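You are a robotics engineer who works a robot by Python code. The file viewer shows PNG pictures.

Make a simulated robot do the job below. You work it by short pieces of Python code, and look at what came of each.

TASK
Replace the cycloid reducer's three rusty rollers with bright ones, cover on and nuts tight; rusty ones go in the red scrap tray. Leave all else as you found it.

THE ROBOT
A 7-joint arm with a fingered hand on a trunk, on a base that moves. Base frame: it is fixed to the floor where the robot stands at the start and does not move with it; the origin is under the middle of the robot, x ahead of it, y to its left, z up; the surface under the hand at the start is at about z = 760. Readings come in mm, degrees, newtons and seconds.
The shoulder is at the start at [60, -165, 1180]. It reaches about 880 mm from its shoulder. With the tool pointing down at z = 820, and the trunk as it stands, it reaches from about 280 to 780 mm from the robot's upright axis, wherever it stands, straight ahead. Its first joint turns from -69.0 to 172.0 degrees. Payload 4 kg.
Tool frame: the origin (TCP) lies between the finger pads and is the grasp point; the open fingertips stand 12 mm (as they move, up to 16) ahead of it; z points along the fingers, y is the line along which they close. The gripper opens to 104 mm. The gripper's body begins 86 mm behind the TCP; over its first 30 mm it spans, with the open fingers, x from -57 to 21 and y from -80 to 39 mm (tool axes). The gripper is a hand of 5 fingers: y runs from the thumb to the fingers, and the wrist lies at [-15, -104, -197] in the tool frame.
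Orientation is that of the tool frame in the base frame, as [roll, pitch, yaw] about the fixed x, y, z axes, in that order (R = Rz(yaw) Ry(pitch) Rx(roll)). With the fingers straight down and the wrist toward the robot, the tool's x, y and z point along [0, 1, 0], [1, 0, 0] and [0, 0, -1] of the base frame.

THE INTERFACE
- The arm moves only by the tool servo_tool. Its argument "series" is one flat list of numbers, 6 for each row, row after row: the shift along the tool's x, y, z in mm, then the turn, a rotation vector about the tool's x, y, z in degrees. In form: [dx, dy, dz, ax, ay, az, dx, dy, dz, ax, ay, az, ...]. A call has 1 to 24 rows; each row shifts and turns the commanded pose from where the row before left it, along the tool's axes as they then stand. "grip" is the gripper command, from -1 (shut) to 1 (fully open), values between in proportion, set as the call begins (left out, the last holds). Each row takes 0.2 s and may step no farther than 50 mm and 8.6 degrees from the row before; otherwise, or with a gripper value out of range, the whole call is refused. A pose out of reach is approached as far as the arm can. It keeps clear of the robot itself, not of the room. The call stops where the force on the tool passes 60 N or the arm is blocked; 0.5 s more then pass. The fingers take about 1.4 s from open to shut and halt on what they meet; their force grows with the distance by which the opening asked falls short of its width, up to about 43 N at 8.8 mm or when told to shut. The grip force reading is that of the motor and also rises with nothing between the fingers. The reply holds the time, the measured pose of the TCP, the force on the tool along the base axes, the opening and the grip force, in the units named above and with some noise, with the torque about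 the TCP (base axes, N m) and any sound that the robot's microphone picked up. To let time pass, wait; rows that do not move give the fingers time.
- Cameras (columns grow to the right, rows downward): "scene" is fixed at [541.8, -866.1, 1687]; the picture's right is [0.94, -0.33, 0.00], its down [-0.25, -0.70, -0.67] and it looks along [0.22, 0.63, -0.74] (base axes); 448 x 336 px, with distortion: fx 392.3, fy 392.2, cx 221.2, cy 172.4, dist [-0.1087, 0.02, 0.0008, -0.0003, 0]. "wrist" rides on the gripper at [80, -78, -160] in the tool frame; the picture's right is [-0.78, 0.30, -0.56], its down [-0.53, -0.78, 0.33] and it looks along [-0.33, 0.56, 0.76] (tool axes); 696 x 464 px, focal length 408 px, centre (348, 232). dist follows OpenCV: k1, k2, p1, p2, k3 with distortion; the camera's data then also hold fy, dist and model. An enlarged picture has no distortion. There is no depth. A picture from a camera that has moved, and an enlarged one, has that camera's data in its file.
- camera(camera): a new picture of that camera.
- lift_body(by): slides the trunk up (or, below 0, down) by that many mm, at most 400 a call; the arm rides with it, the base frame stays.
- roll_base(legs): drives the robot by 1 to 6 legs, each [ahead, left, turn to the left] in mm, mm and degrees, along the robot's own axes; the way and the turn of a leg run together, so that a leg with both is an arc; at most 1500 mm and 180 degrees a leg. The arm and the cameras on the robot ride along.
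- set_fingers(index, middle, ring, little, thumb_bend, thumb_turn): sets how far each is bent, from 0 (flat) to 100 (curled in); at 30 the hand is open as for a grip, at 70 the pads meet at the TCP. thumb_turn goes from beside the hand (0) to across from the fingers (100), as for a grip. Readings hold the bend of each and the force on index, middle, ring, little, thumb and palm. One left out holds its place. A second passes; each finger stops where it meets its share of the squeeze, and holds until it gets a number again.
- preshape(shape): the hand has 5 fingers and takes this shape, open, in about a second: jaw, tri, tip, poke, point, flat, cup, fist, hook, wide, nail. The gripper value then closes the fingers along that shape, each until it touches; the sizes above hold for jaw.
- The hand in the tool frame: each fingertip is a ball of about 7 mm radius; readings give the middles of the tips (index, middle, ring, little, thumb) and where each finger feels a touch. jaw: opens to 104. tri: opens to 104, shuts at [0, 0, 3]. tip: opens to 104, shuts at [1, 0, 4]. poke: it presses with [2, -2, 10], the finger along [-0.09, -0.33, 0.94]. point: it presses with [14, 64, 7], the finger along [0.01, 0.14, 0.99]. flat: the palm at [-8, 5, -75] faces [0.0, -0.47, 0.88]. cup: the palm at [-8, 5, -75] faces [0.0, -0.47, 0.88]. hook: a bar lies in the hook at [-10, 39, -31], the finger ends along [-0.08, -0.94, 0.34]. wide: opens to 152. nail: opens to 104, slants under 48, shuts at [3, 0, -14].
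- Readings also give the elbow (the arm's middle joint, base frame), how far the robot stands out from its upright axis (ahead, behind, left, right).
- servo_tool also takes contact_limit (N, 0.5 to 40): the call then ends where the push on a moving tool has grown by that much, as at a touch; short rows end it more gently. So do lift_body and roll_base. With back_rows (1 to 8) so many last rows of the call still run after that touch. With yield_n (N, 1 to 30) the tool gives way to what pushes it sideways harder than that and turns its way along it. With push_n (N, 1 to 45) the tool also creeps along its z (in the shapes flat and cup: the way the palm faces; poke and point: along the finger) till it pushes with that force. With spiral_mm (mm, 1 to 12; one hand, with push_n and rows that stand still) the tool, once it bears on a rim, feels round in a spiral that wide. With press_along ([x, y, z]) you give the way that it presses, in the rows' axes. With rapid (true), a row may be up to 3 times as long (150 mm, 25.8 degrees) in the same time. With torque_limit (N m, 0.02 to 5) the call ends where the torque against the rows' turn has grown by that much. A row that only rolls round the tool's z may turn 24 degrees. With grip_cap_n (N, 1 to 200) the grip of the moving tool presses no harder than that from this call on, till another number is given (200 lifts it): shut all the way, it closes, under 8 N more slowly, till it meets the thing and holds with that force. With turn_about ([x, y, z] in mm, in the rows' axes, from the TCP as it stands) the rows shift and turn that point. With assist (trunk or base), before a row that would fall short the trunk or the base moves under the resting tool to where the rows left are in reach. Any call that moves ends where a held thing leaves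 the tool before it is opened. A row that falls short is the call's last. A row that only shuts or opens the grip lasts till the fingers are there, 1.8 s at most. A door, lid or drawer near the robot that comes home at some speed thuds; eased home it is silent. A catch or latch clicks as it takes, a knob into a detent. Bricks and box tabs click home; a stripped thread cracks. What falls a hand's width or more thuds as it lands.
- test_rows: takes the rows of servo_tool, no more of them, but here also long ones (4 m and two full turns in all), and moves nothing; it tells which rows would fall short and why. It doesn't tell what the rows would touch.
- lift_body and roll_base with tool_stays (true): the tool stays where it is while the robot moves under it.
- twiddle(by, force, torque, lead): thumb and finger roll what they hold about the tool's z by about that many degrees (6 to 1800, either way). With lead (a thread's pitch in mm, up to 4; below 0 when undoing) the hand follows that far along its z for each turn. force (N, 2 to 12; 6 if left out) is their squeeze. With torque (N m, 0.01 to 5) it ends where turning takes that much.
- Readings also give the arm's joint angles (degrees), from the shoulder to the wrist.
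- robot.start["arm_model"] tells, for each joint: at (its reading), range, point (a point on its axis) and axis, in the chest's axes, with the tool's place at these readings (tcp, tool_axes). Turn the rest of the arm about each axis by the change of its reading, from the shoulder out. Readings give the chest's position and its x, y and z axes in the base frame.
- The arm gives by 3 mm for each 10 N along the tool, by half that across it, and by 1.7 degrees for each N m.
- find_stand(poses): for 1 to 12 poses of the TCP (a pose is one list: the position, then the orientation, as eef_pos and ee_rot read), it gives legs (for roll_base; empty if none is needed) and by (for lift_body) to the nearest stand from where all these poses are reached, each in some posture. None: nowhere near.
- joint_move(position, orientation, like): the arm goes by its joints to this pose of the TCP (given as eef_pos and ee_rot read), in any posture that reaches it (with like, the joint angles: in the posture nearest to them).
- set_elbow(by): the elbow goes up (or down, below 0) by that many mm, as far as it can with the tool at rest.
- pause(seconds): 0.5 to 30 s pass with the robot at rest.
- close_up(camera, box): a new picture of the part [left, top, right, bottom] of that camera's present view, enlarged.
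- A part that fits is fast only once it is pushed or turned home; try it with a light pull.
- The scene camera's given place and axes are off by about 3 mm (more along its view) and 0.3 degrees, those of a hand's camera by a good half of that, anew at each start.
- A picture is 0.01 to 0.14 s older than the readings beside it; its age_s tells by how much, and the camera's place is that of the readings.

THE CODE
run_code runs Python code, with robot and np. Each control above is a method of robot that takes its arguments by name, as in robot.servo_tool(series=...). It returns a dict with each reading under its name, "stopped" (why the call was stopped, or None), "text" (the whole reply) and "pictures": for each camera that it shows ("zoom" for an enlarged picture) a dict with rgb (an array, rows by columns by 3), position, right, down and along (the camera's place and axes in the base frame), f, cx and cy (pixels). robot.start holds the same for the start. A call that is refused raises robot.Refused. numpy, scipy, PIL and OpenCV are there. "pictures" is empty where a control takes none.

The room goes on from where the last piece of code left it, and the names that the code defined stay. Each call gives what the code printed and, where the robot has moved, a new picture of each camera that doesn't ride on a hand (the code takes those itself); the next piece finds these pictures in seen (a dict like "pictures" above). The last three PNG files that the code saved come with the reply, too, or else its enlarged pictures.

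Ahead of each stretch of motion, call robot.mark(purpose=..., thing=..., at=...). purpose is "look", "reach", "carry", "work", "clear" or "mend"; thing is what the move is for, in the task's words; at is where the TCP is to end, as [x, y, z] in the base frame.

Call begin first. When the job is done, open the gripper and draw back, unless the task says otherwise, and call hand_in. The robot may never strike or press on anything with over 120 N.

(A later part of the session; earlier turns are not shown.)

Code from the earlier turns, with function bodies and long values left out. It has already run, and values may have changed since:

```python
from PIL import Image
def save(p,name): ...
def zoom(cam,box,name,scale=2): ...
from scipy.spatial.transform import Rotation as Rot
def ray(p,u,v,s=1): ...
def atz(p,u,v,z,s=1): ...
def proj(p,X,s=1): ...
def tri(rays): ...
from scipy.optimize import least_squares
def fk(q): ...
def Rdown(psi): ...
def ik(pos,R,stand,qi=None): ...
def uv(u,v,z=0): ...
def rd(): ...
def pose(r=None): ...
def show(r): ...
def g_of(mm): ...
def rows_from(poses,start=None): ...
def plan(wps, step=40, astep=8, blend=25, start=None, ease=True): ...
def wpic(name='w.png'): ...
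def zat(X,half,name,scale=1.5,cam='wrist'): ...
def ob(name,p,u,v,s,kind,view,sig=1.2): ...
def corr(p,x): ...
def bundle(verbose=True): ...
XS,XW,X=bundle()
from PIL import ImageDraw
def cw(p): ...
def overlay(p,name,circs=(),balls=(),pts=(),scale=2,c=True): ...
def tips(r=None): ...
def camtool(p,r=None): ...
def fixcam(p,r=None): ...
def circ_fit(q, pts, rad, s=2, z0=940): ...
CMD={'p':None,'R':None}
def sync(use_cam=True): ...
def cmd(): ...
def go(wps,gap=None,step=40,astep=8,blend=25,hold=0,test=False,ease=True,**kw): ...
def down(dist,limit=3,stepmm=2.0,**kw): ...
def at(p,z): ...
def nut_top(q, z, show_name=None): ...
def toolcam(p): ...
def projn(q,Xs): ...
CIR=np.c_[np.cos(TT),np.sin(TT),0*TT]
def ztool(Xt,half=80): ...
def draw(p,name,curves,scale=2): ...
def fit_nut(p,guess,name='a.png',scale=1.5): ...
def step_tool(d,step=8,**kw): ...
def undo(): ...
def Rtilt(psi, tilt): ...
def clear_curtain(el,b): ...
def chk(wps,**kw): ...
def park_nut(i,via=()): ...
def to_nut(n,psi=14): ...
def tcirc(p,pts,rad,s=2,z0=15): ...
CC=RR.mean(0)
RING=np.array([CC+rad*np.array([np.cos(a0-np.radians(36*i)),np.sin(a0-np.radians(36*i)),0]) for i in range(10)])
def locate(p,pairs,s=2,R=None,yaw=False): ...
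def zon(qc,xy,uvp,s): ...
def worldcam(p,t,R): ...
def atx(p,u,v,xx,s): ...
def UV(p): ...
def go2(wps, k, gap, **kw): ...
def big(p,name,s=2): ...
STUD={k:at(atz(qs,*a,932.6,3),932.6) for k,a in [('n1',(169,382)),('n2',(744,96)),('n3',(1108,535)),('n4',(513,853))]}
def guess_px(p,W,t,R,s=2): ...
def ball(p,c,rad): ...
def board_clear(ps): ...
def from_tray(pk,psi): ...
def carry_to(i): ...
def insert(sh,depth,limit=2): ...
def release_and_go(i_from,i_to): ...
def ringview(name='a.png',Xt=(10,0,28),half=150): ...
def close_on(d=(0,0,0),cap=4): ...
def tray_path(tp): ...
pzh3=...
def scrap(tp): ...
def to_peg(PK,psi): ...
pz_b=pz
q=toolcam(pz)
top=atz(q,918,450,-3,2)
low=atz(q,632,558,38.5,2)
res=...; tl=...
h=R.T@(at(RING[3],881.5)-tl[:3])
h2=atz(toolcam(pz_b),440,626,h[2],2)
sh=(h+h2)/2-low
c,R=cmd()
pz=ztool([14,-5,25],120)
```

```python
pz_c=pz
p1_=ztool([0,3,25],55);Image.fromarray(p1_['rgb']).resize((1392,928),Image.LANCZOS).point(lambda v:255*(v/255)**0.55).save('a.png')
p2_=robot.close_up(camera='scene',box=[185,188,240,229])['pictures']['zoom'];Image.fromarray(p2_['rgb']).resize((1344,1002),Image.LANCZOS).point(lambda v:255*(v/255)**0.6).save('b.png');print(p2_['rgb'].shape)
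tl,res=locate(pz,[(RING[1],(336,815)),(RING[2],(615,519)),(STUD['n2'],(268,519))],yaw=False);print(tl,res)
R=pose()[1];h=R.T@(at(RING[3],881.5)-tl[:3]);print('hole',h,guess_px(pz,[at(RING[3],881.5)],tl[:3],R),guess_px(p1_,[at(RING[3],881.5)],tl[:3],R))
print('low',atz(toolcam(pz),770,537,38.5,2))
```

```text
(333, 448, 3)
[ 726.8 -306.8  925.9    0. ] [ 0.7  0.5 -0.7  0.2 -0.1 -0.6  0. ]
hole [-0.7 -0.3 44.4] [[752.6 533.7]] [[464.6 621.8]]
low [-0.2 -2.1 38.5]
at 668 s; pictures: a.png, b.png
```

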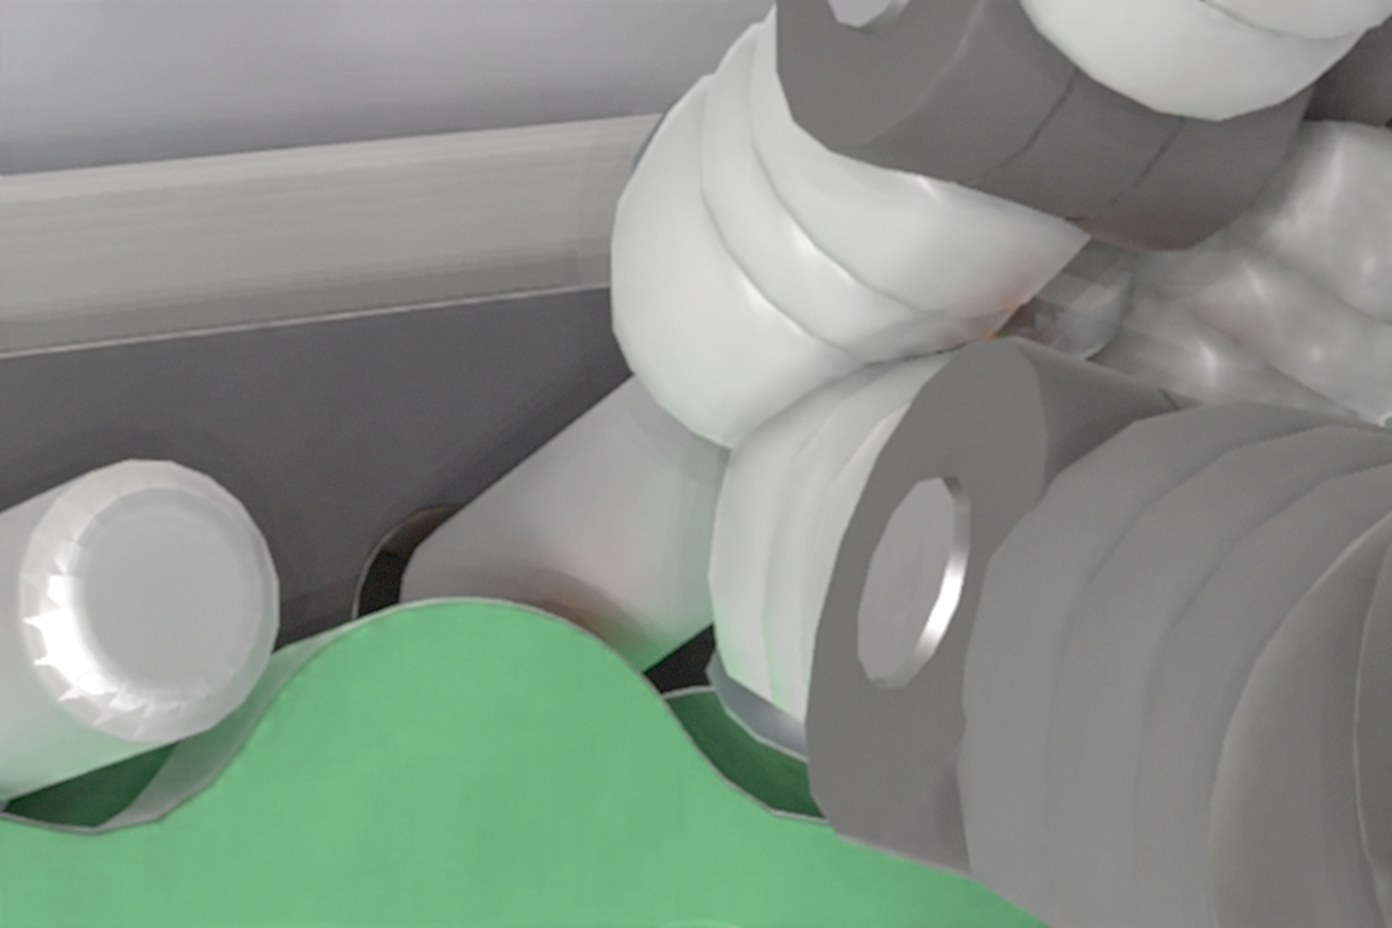

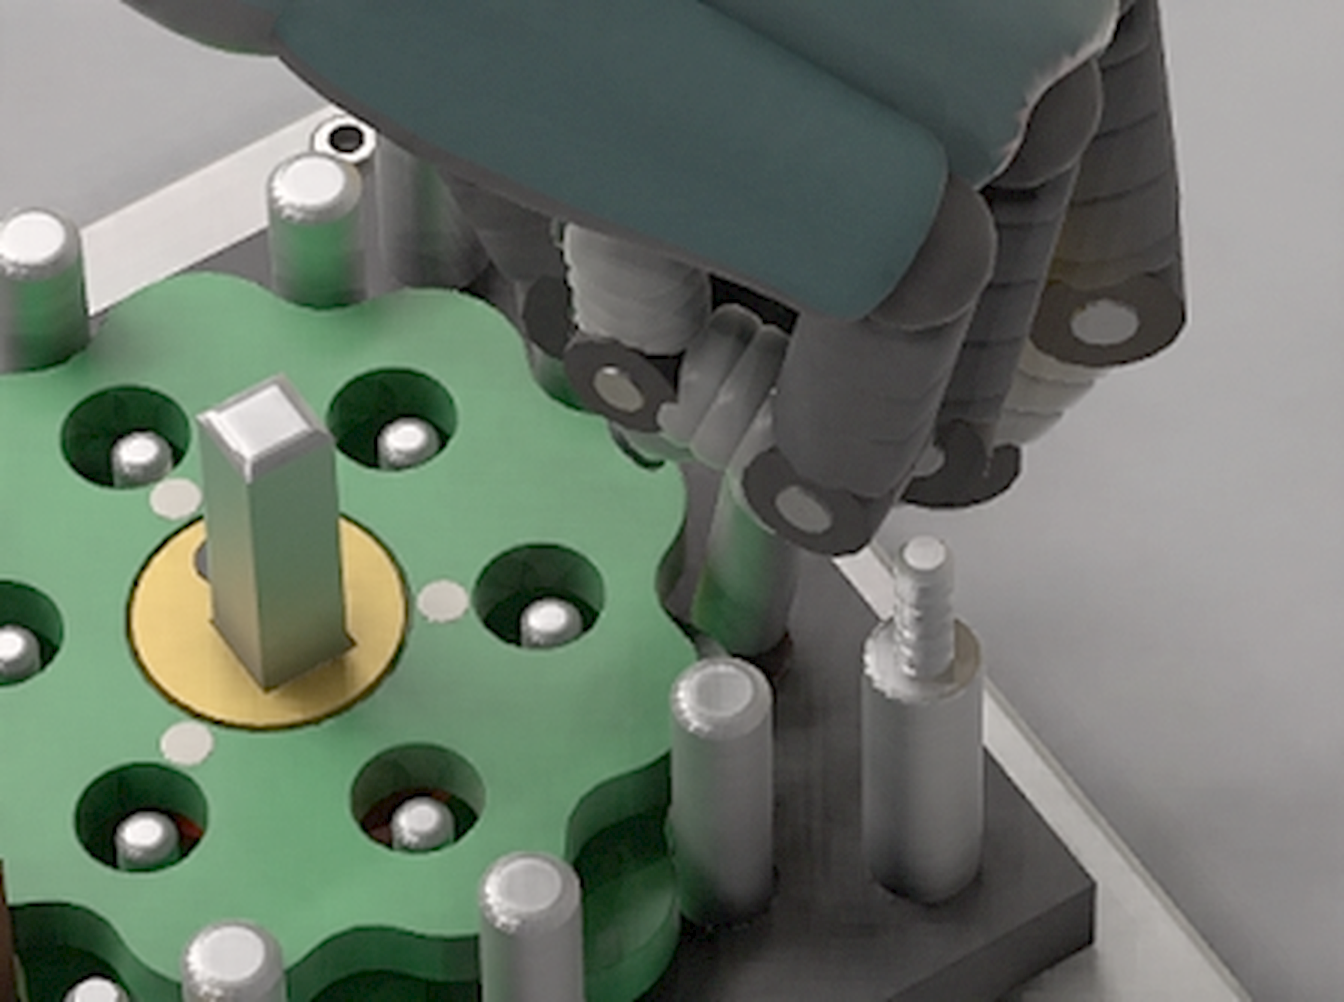

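```python
R=pose()[1];tw=tl[:3].copy()
qw=worldcam(p1_,tw,R);qs2=corr(p2_,XS)
edges=[ray(qw,*a,2) for a in [(635,375),(540,447),(455,512),(712,627),(645,672)]]+[ray(qs2,*a,3) for a in [(730,465),(710,540),(692,615),(797,560),(788,625)]]
ends=[ray(qw,402,590,2),ray(qs2,748,655,3)]
def f(x):
    L=x[:3];a=np.array([x[3],x[4],1]);a/=np.linalg.norm(a);res=[]
    for o,d in edges:
        n=np.cross(d,a);n/=np.linalg.norm(n);res.append(abs((o-L)@n)-5)
    e1=np.cross(a,[1,0,0]);e1/=np.linalg.norm(e1);e2=np.cross(a,e1)
    for o,d in ends:
        t=((L-o)@a)/(d@a);res.append(np.linalg.norm(o+t*d-L)-5)
    return res
so=least_squares(f,np.r_[tw+R@np.array([0,-2,38.5]),0.2,-0.07]);L=so.x[:3];a=np.array([so.x[3],so.x[4],1]);a/=np.linalg.norm(a)
print('low',L,'hole',RING[3],'axis',np.round(a,3).tolist(),'tilt',np.degrees(np.arccos(a[2])),np.round(so.fun,2).tolist())
Lt=R.T@(L-tw);at_=R.T@a;print('tool: low',Lt,'axis',np.round(at_,3).tolist(),'at grip',Lt+at_*(4-Lt[2])/at_[2], 'top',Lt+at_*41)
print('scene check of ring',atz(qs2,722,690,914.4,3)-RING[4],atz(qs2,925,552,932.6,3)-STUD['n3'])
```

```text
low [ 726.3 -307.7  885.9] hole [ 726.2 -307.6  914.4] axis [0.17, -0.038, 0.985] tilt 10.028137347144671 [0.18, -0.07, -0.32, 0.27, 0.42, -0.27, -0.29, -0.5, -0.56, 0.36, 0.51, -0.42]
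tool: low [-0.8 -0.2 40.1] axis [0.022, 0.172, -0.985] at grip [-0.   6.1  4. ] top [ 0.1  6.9 -0.3]
scene check of ring [ 0.6 -0.2  0. ] [ 0.  -0.1  0. ]
at 668 s; pictures: none, as the robot has not moved
```

```python
c,Rc=cmd();Lw=c+Rc@Lt
ps=[]
for ang_,dz in [(-2.5,0.8),(-5,1.8),(-7,3.0),(-7.3,5),(-7.3,7),(-7.3,9),(-7.3,11),(-7.3,12.5)]:
    R2=Rc@Rot.from_euler('x',ang_,degrees=True).as_matrix();ps.append((Lw-[0,0,dz]-R2@Lt,R2))
r=show(robot.servo_tool(series=rows_from(ps,cmd()),contact_limit=2));print(r['fingertips'])
if r['stopped']: sync()
else: CMD['p'],CMD['R']=ps[-1]
p1_=ztool([5,0,20],100);Image.fromarray(p1_['rgb']).resize((1392,928),Image.LANCZOS).point(lambda v:255*(v/255)**0.6).save('a.png')
p2_=robot.close_up(camera='scene',box=[185,188,240,229])['pictures']['zoom'];Image.fromarray(p2_['rgb']).resize((1344,1002),Image.LANCZOS).point(lambda v:255*(v/255)**0.6).save('b.png')
```

```text
t 669.5 pos [722.3, -306.1, 925.7] rot [173.4, -0.2, 69.1] F [-0.1, -0.2, -0.9] T [0.05, 0.01, -0.03] gap 0.0 gf 4.0 stop stopped in row 4: the force on the tool changed by as much as was asked; the commanded pose now lies on the row's line, as far along as the tool got
   tips [8.4, 3.6, 3.8] [0.2, -2.9, 2.3] ff [4.7, 4.4, 0.0, 0.0, 0.1, 0.0] q [107.2, 64.2, -124.0, 122.2, -138.7, 77.2, -75.0]
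   >> touch: [[6.5, 8.6, 5.2], [-4.1, 7.9, 3.8], -, -, -]
   >> joints allow a turn about the tool's z of: [280.0, -60.0]
   >> stops so far: 3
   >> stopped in row 4: the force on the tool changed by as much as was asked; the commanded pose now lies on the row's line, as far along as the tool got
[[8.4, 3.6, 3.8], [-9.1, 5.1, 3.3], [-24.9, -4.2, -63.3], [-36.9, -6.8, -68.5], [0.2, -2.9, 2.3]]
at 670 s; pictures: scene, a.png, b.png
```

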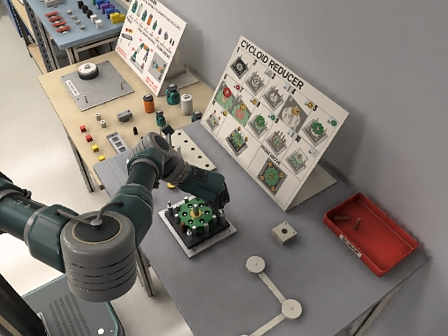

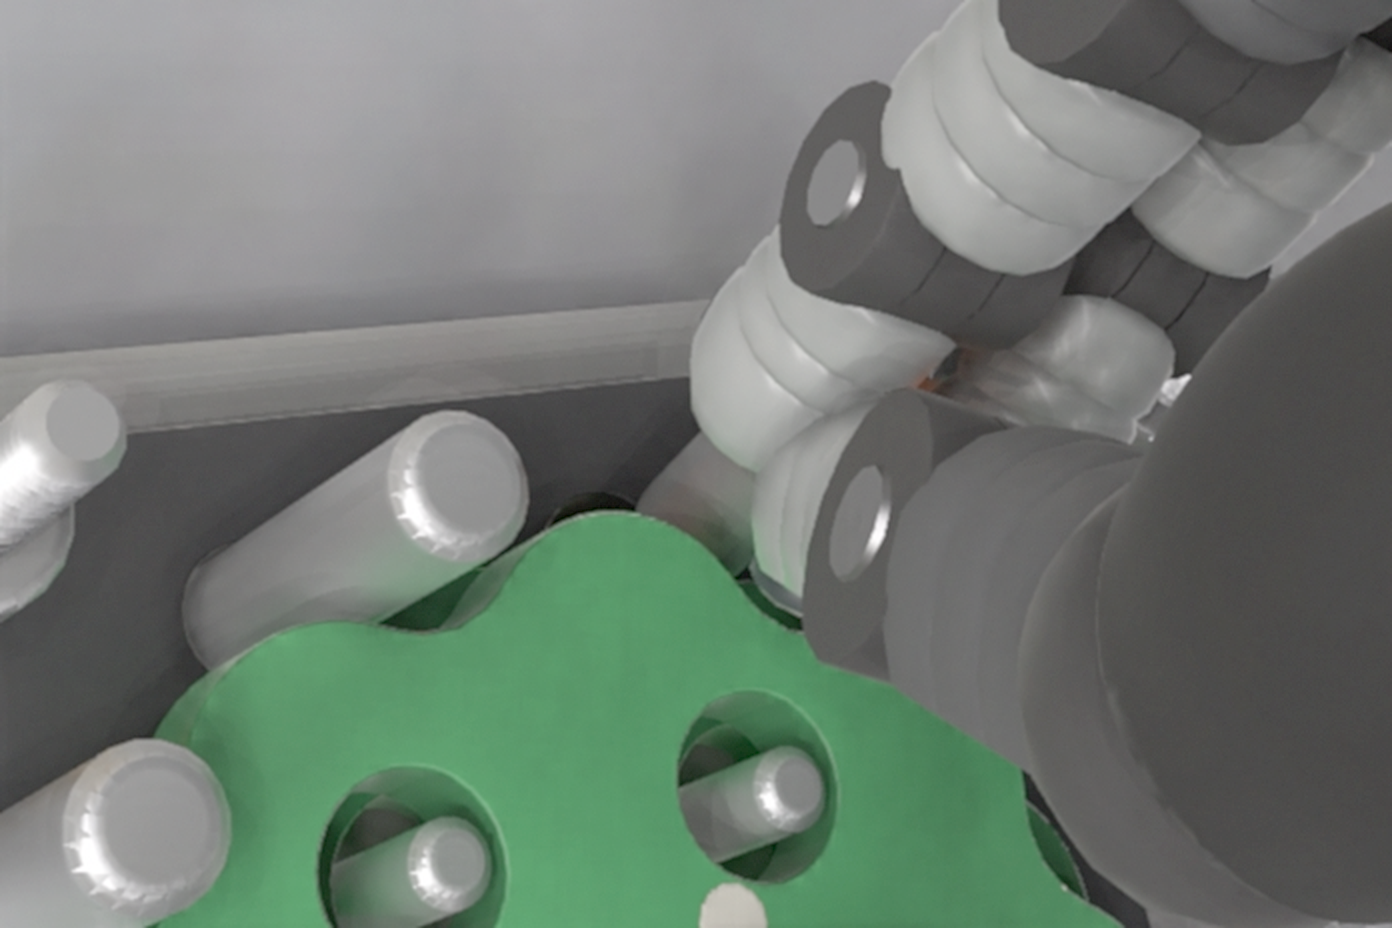

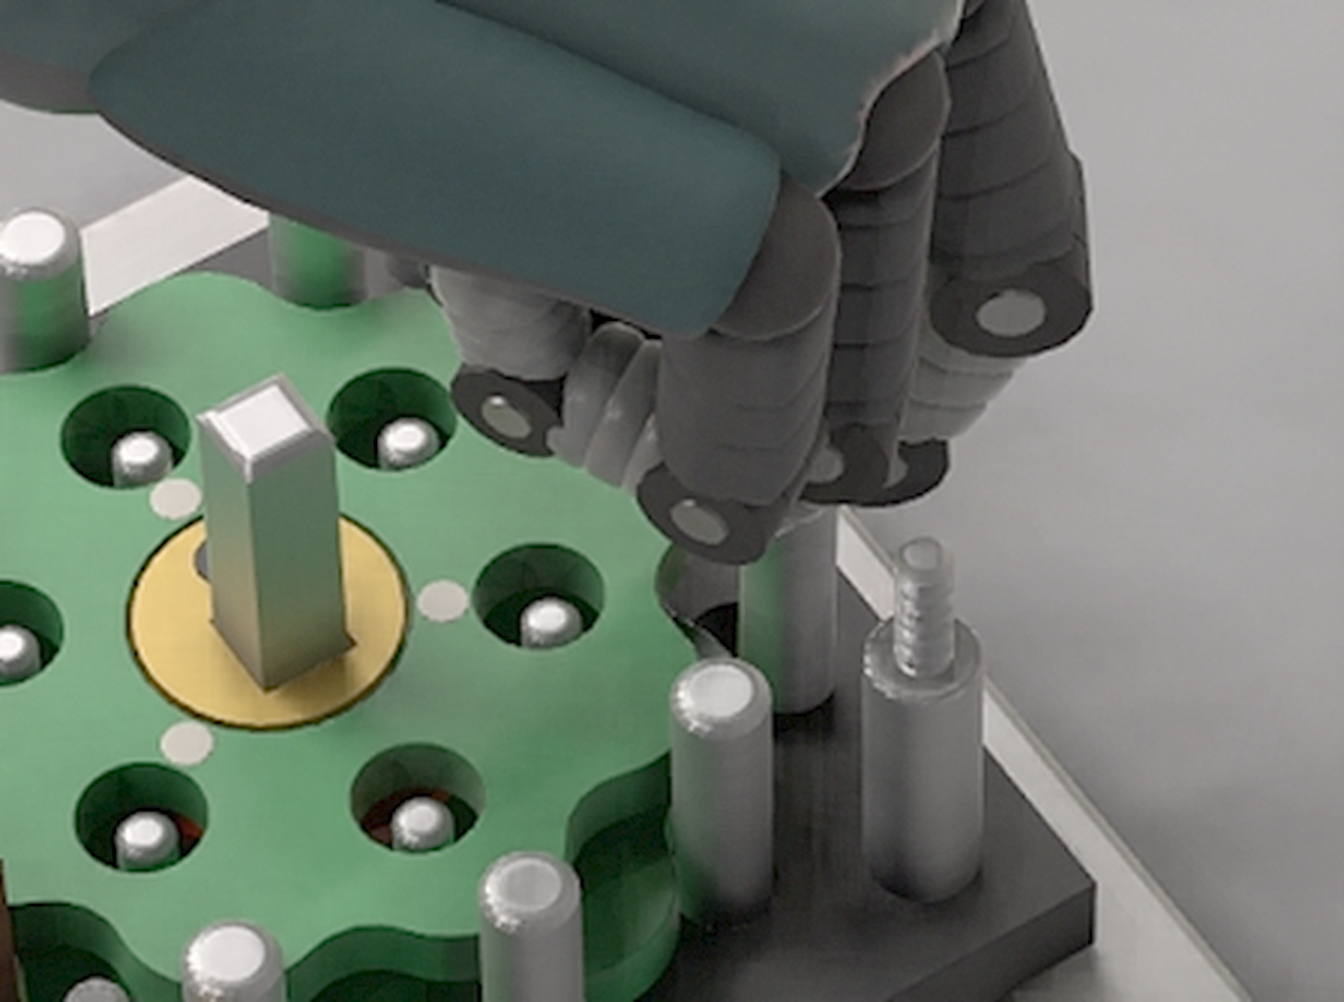

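```python
tl,res=locate(p1_,[(RING[1],(157,823)),(RING[2],(466,479)),(STUD['n2'],(83,423))],yaw=False);print(tl,res)
R=pose()[1];tw=tl[:3].copy()
qw=worldcam(p1_,tw,R);qs2=corr(p2_,XS)
edges=[ray(qw,*a,2) for a in [(700,432),(675,458),(650,485)]]+[ray(qs2,*a,3) for a in [(739,570),(739,610),(740,650),(836,520),(835,600),(834,690)]]
ends=[ray(qw,637,508,2),ray(qs2,795,714,3)]
so=least_squares(f,np.r_[731,-313,883,0,0]);L=so.x[:3];a=np.array([so.x[3],so.x[4],1]);a/=np.linalg.norm(a)
print('low',L,'hole',RING[3],'axis',np.round(a,3).tolist(),'tilt',np.degrees(np.arccos(a[2])),np.round(so.fun,2).tolist())
Lt=R.T@(L-tw);at_=R.T@a;print('tool: low',Lt,'axis',np.round(at_,3).tolist(),'at grip',Lt+at_*(4-Lt[2])/at_[2], 'top',Lt+at_*41,'world top',L+41*a)
print('if standing on the housing', atz(qs2,787,680,882.8,3))
p3_=ztool([0,8,0],50);Image.fromarray(p3_['rgb']).resize((1392,928),Image.LANCZOS).point(lambda v:255*(v/255)**0.7).save('a.png')
```

```text
[ 722.4 -306.   924.5   -0. ] [-0.2 -0.1 -0.   0.9  0.2 -0.7 -0.4]
low [ 729.3 -315.   883.4] hole [ 726.2 -307.6  914.4] axis [0.067, 0.168, 0.984] tilt 10.40333919588438 [-0.03, -0.04, -0.1, -0.07, -0.07, -0.19, -0.07, -0.08, -0.09, 0.12, -0.03]
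tool: low [-6.1  4.9 42. ] axis [0.184, 0.116, -0.976] at grip [1.1 9.4 4. ] top [1.5 9.7 2. ] world top [ 732.1 -308.2  923.7]
if standing on the housing [ 729.5 -314.6  882.8]
at 670 s; pictures: a.png
```

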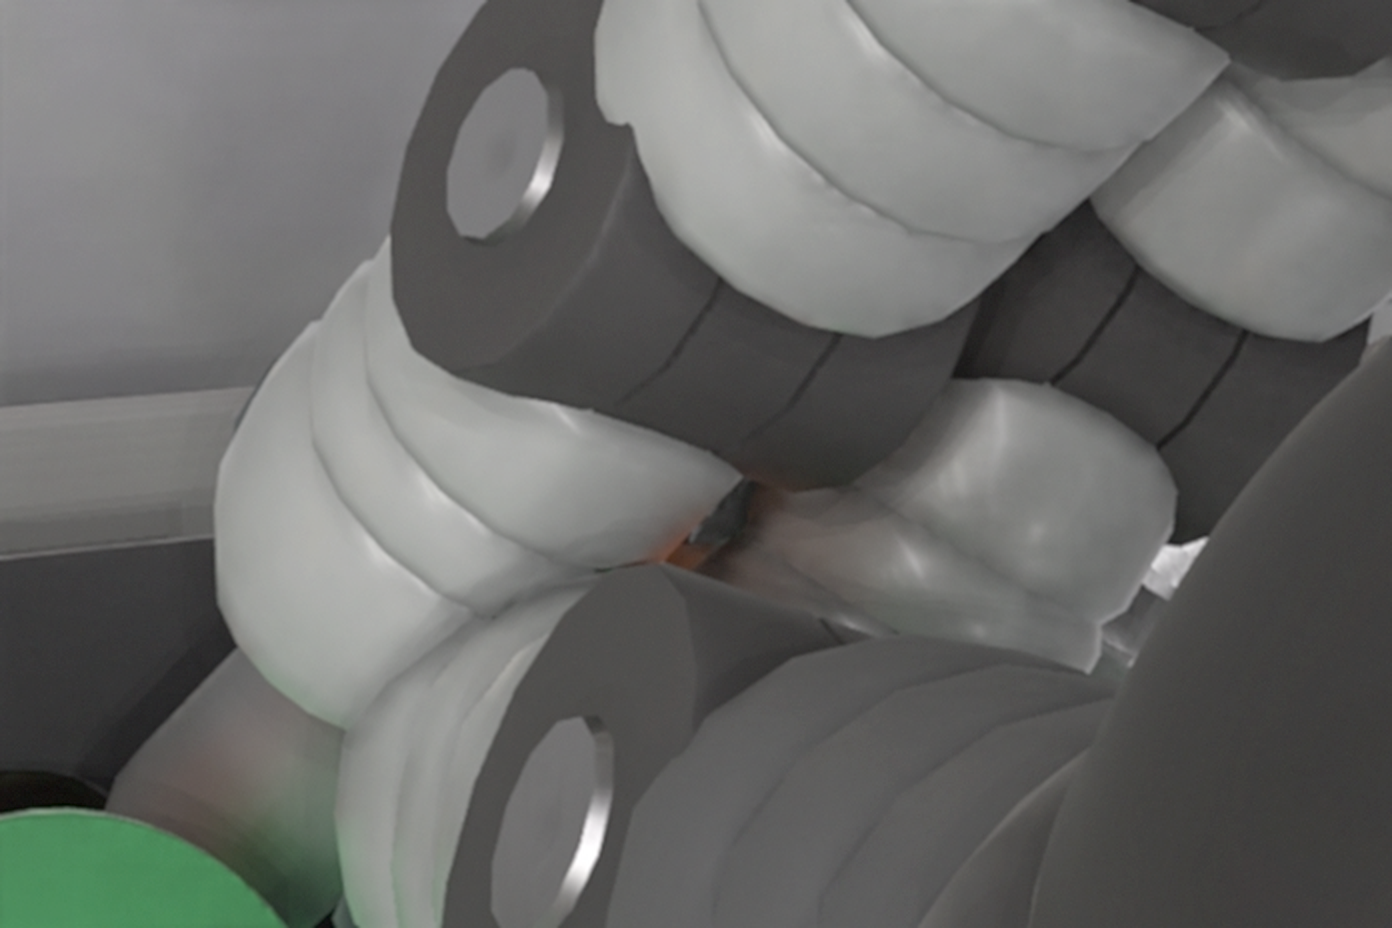

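```python
robot.mark(purpose='mend',thing='bright roller',at=[718,-304,927])
c,Rc=cmd()
Rm=pose()[1]
Gt=Lt+at_*38                     # grip point, tool frame
rv=np.cross(a,[0,0,1]);rv=rv/np.linalg.norm(rv)*np.arccos(a[2])*0.85
off=c-tw                         # commanded minus true
Gw=tw+Rm@Gt
Rf=Rot.from_rotvec(rv).as_matrix()
Lend=Gw+Rf@Rm@(Lt-Gt);goal=at(RING[3],886.0)+0.3*(RING[3]-CC)/47.9
print(Lend,goal)
ps=[]
for fr,ft,lift in [(0,0,2.0),(0.25,0,3),(0.55,0.05,3),(0.85,0.25,3),(1,0.6,3),(1,0.9,3),(1,1,3)]:
    Rk=Rot.from_rotvec(rv*fr).as_matrix();G=Gw+np.r_[(goal-Lend)[:2]*ft,lift]
    ps.append((G-Rk@Rm@Gt+off,Rk@Rc))
r=show(robot.servo_tool(series=rows_from(ps,cmd()),contact_limit=3));print(r['fingertips'])
if r['stopped']: sync()
else: CMD['p'],CMD['R']=ps[-1]
def both():
    global p1_,p2_
    p1_=ztool([5,0,22],110);Image.fromarray(p1_['rgb']).resize((1392,928),Image.LANCZOS).point(lambda v:255*(v/255)**0.6).save('a.png')
    p2_=robot.close_up(camera='scene',box=[185,188,240,229])['pictures']['zoom'];Image.fromarray(p2_['rgb']).resize((1344,1002),Image.LANCZOS).point(lambda v:255*(v/255)**0.6).save('b.png')
both()
```

```text
[ 731.5 -309.6  882.8] [ 726.5 -307.6  886. ]
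t 671.3 pos [716.6, -304.4, 927.4] rot [173.0, -8.8, 69.2] F [-0.5, -0.3, 0.2] T [-0.01, 0.01, 0.01] gap 0.0 gf 3.7 stop None
   tips [8.4, 3.6, 3.8] [0.2, -2.9, 2.3] ff [4.6, 4.4, 0.0, 0.0, 0.1, 0.1] q [106.1, 70.4, -123.0, 125.6, -143.5, 71.3, -71.2]
   >> touch: [[4.9, 8.1, 4.5], [-4.4, 8.6, 3.5], -, -, -]
   >> joints allow a turn about the tool's z of: [290.0, -50.0]
   >> stops so far: 3
[[8.4, 3.6, 3.8], [-9.1, 5.1, 3.3], [-24.9, -4.2, -63.3], [-36.9, -6.8, -68.5], [0.2, -2.9, 2.3]]
at 671 s; pictures: scene, a.png, b.png
```

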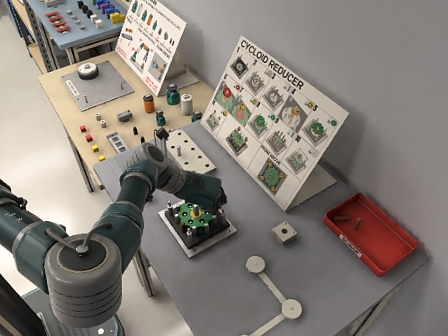

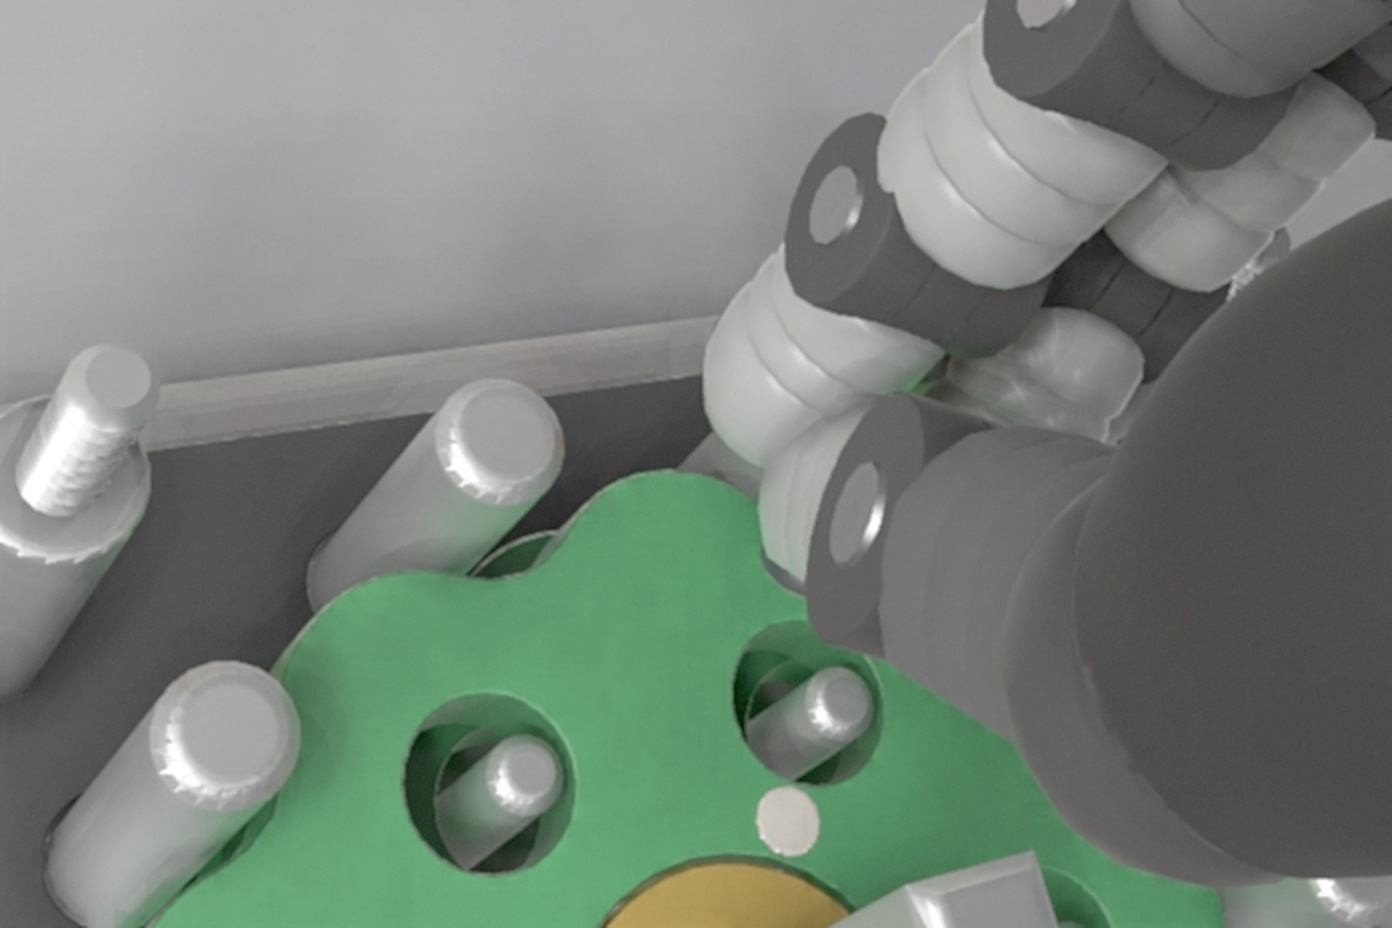

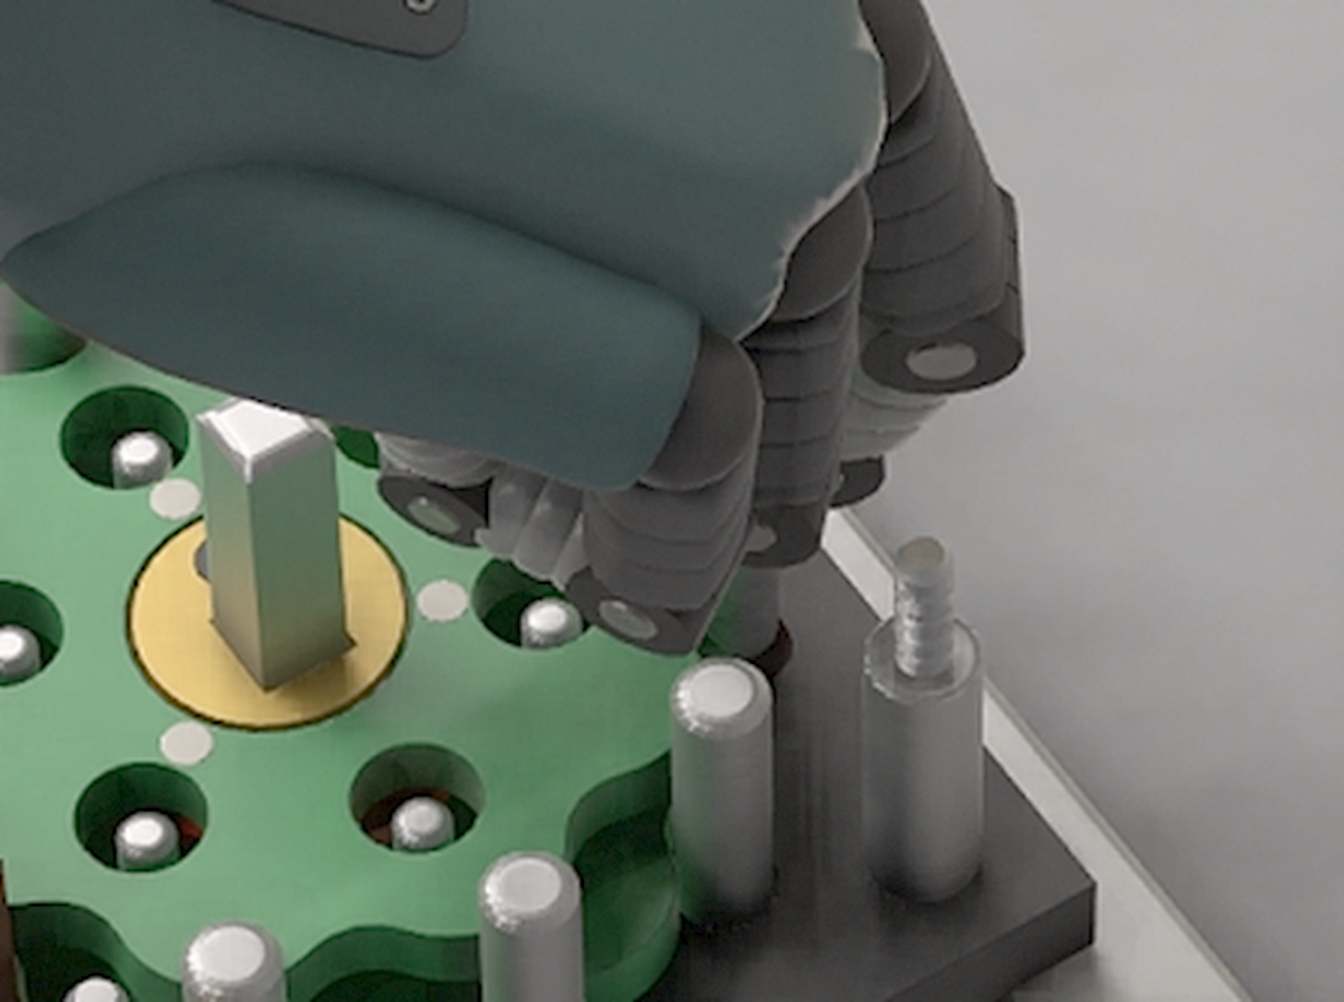

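```python
tl,res=locate(p1_,[(RING[1],(231,726)),(RING[2],(507,432)),(STUD['n2'],(113,377))],yaw=False);print(tl,res)
R=pose()[1];tw=tl[:3].copy();qs2=corr(p2_,XS);qw=worldcam(p1_,tw,R)
Lr=tw+R@Lt;ar=R@at_;print('rigid low',Lr,'axis',np.round(ar,3).tolist(),'hole',RING[3])
for o,d in [ray(qs2,779,575,3),ray(qs2,778,615,3),ray(qw,712,433,2),ray(qw,680,467,2)]:
    n=np.cross(d,ar);n/=np.linalg.norm(n);print('edge distance',round(abs((o-Lr)@n),2),n.round(2).tolist())
im=Image.open('b.png').convert('RGB');d=ImageDraw.Draw(im)
for cv,col in [(Lr+5*CIR[::6],(255,0,255)),(at(RING[3],881.5)+5.6*CIR[::6],(0,255,255))]:
    for w_ in cv:
        u,v=proj(qs2,w_,3);d.ellipse([u-1,v-1,u+1,v+1],fill=col)
im.crop((600,500,900,760)).resize((1200,1040),Image.LANCZOS).save('b.png')
```

```text
[ 716.3 -304.9  926.4   -0. ] [-0.4  1.4 -1.4  0.7  1.6 -1.9 -0.5]
rigid low [ 725.7 -308.2  884.9] axis [0.007, 0.031, 0.999] hole [ 726.2 -307.6  914.4]
edge distance 4.96 [0.95, -0.32, 0.0]
edge distance 4.8 [0.95, -0.32, 0.0]
edge distance 4.91 [-0.68, -0.73, 0.03]
edge distance 4.85 [-0.68, -0.73, 0.03]
at 671 s; pictures: b.png
```

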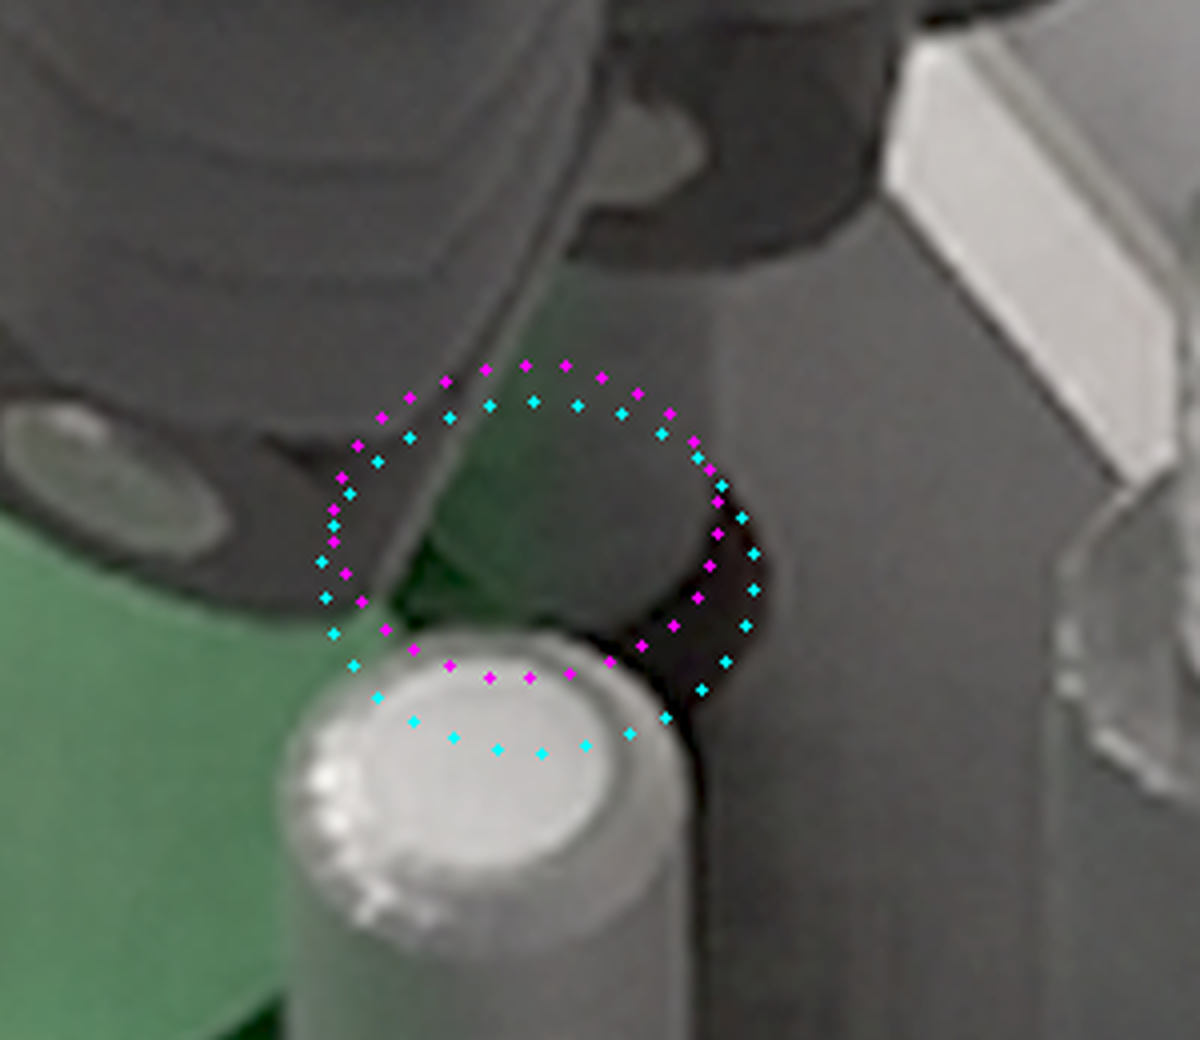

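```python
c,Rc=cmd()
ps=[(c+np.array([0.9,0.5,-dz]),Rc) for dz in (0.5,2,3.5,5,6.5,8,9.5,11)]
r=show(robot.servo_tool(series=rows_from(ps,cmd()),contact_limit=2));print(r['fingertips'])
if r['stopped']: sync()
else: CMD['p'],CMD['R']=ps[-1]
both()
```

```text
t 673.4 pos [717.2, -303.9, 916.7] rot [173.0, -8.8, 69.2] F [0.4, -1.1, -1.0] T [0.0, 0.02, 0.01] gap 0.0 gf 4.1 stop None
   tips [8.4, 3.6, 3.8] [0.2, -2.9, 2.3] ff [5.0, 5.3, 0.1, 0.1, 0.0, 0.0] q [104.4, 69.5, -123.3, 124.8, -145.0, 70.7, -69.7]
   >> touch: [[5.7, 7.7, 4.9], [-4.0, 8.0, 5.2], -, -, -]
   >> joints allow a turn about the tool's z of: [290.0, -50.0]
   >> stops so far: 3
[[8.4, 3.6, 3.8], [-9.1, 5.1, 3.3], [-24.9, -4.2, -63.3], [-36.9, -6.8, -68.5], [0.2, -2.9, 2.3]]
at 673 s; pictures: scene, a.png, b.png
```

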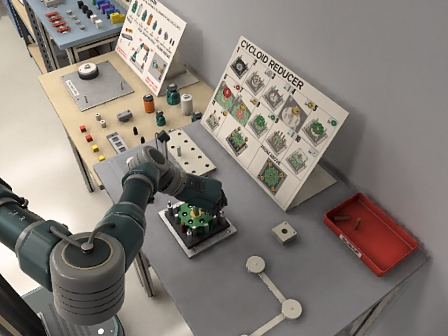

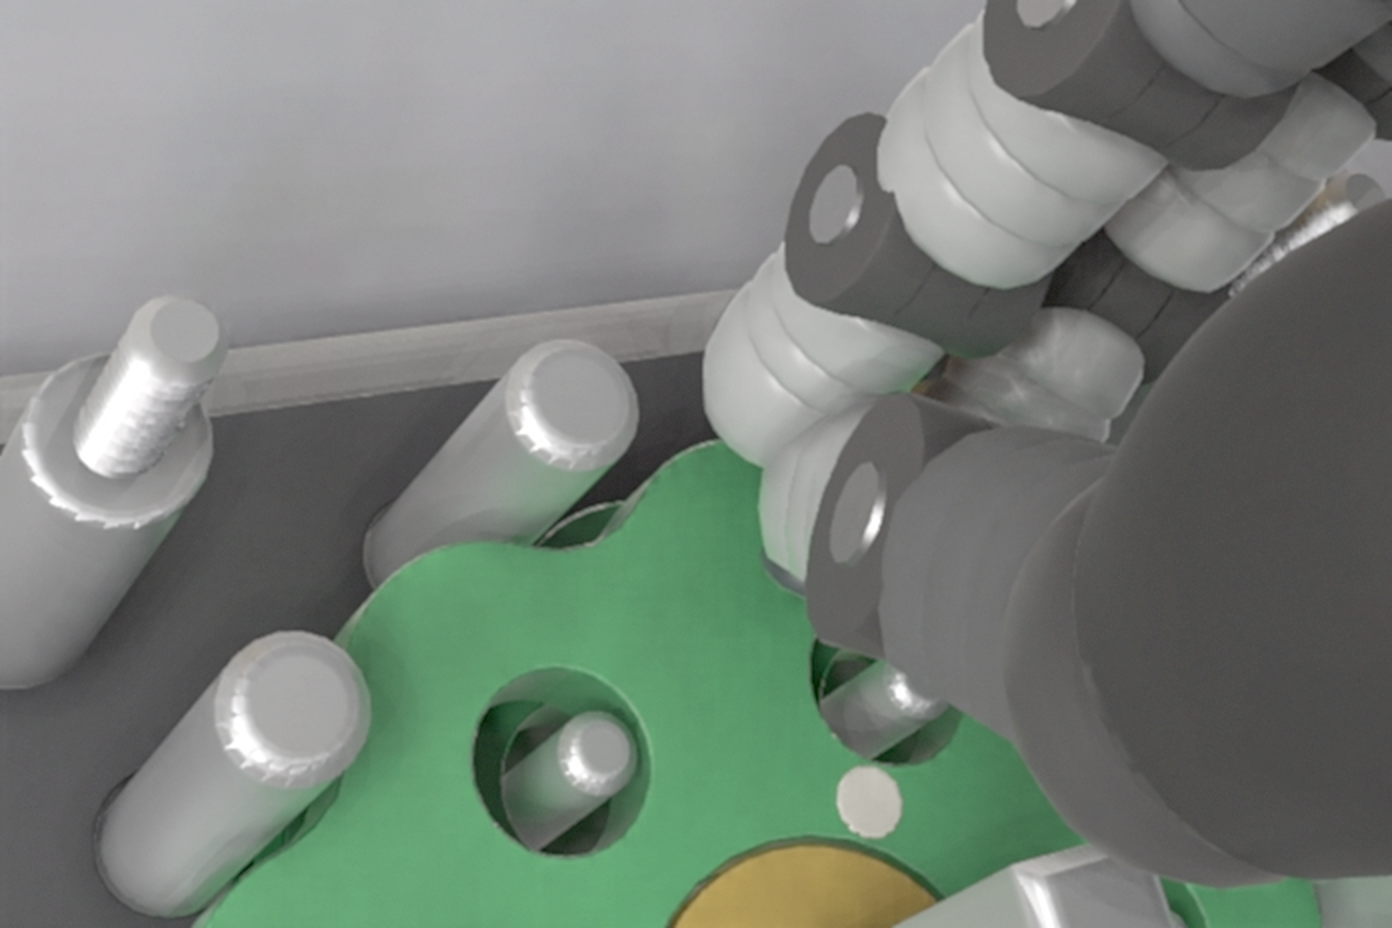

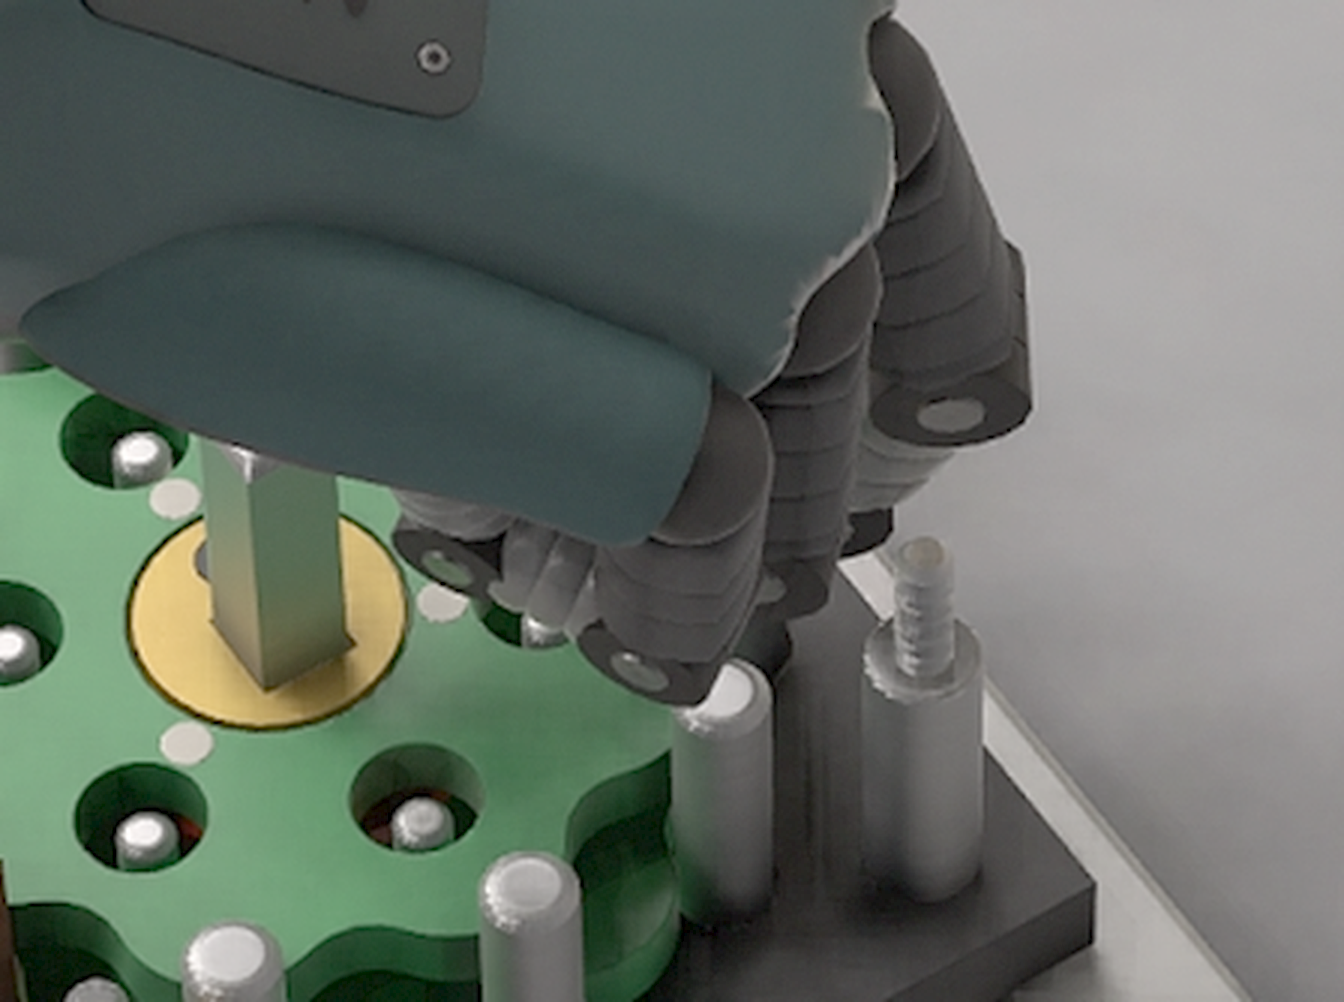

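```python
c,Rc=cmd()
ps=[(c+np.array([0,0,-dz]),Rc) for dz in (1,2,3,4)]
r=show(robot.servo_tool(series=rows_from(ps,cmd()),contact_limit=1.5));print(r['bend'],r['fingertips'])
if r['stopped']: sync()
else: CMD['p'],CMD['R']=ps[-1]
both()
```

```text
t 675.0 pos [716.1, -303.1, 914.6] rot [173.0, -8.8, 69.2] F [-0.5, -0.3, -0.4] T [-0.01, 0.02, -0.02] gap 0.0 gf 4.1 stop stopped in row 4: the force on the tool changed by as much as was asked; the commanded pose now lies on the row's line, as far along as the tool got
   tips [8.4, 3.6, 3.8] [0.2, -2.9, 2.3] ff [3.6, 0.0, 0.0, 0.0, 0.0, 0.0] q [104.0, 69.6, -123.3, 124.7, -145.4, 70.5, -69.6]
   >> touch: [[5.8, 8.0, 3.9], -, -, -, -]
   >> joints allow a turn about the tool's z of: [280.0, -50.0]
   >> stops so far: 3
   >> stopped in row 4: the force on the tool changed by as much as was asked; the commanded pose now lies on the row's line, as far along as the tool got
[71.0, 71.0, 100.0, 100.0, 70.0, 100.0] [[8.4, 3.6, 3.8], [-9.1, 5.1, 3.3], [-24.9, -4.2, -63.3], [-36.9, -6.8, -68.5], [0.2, -2.9, 2.3]]
at 675 s; pictures: scene, a.png, b.png
```

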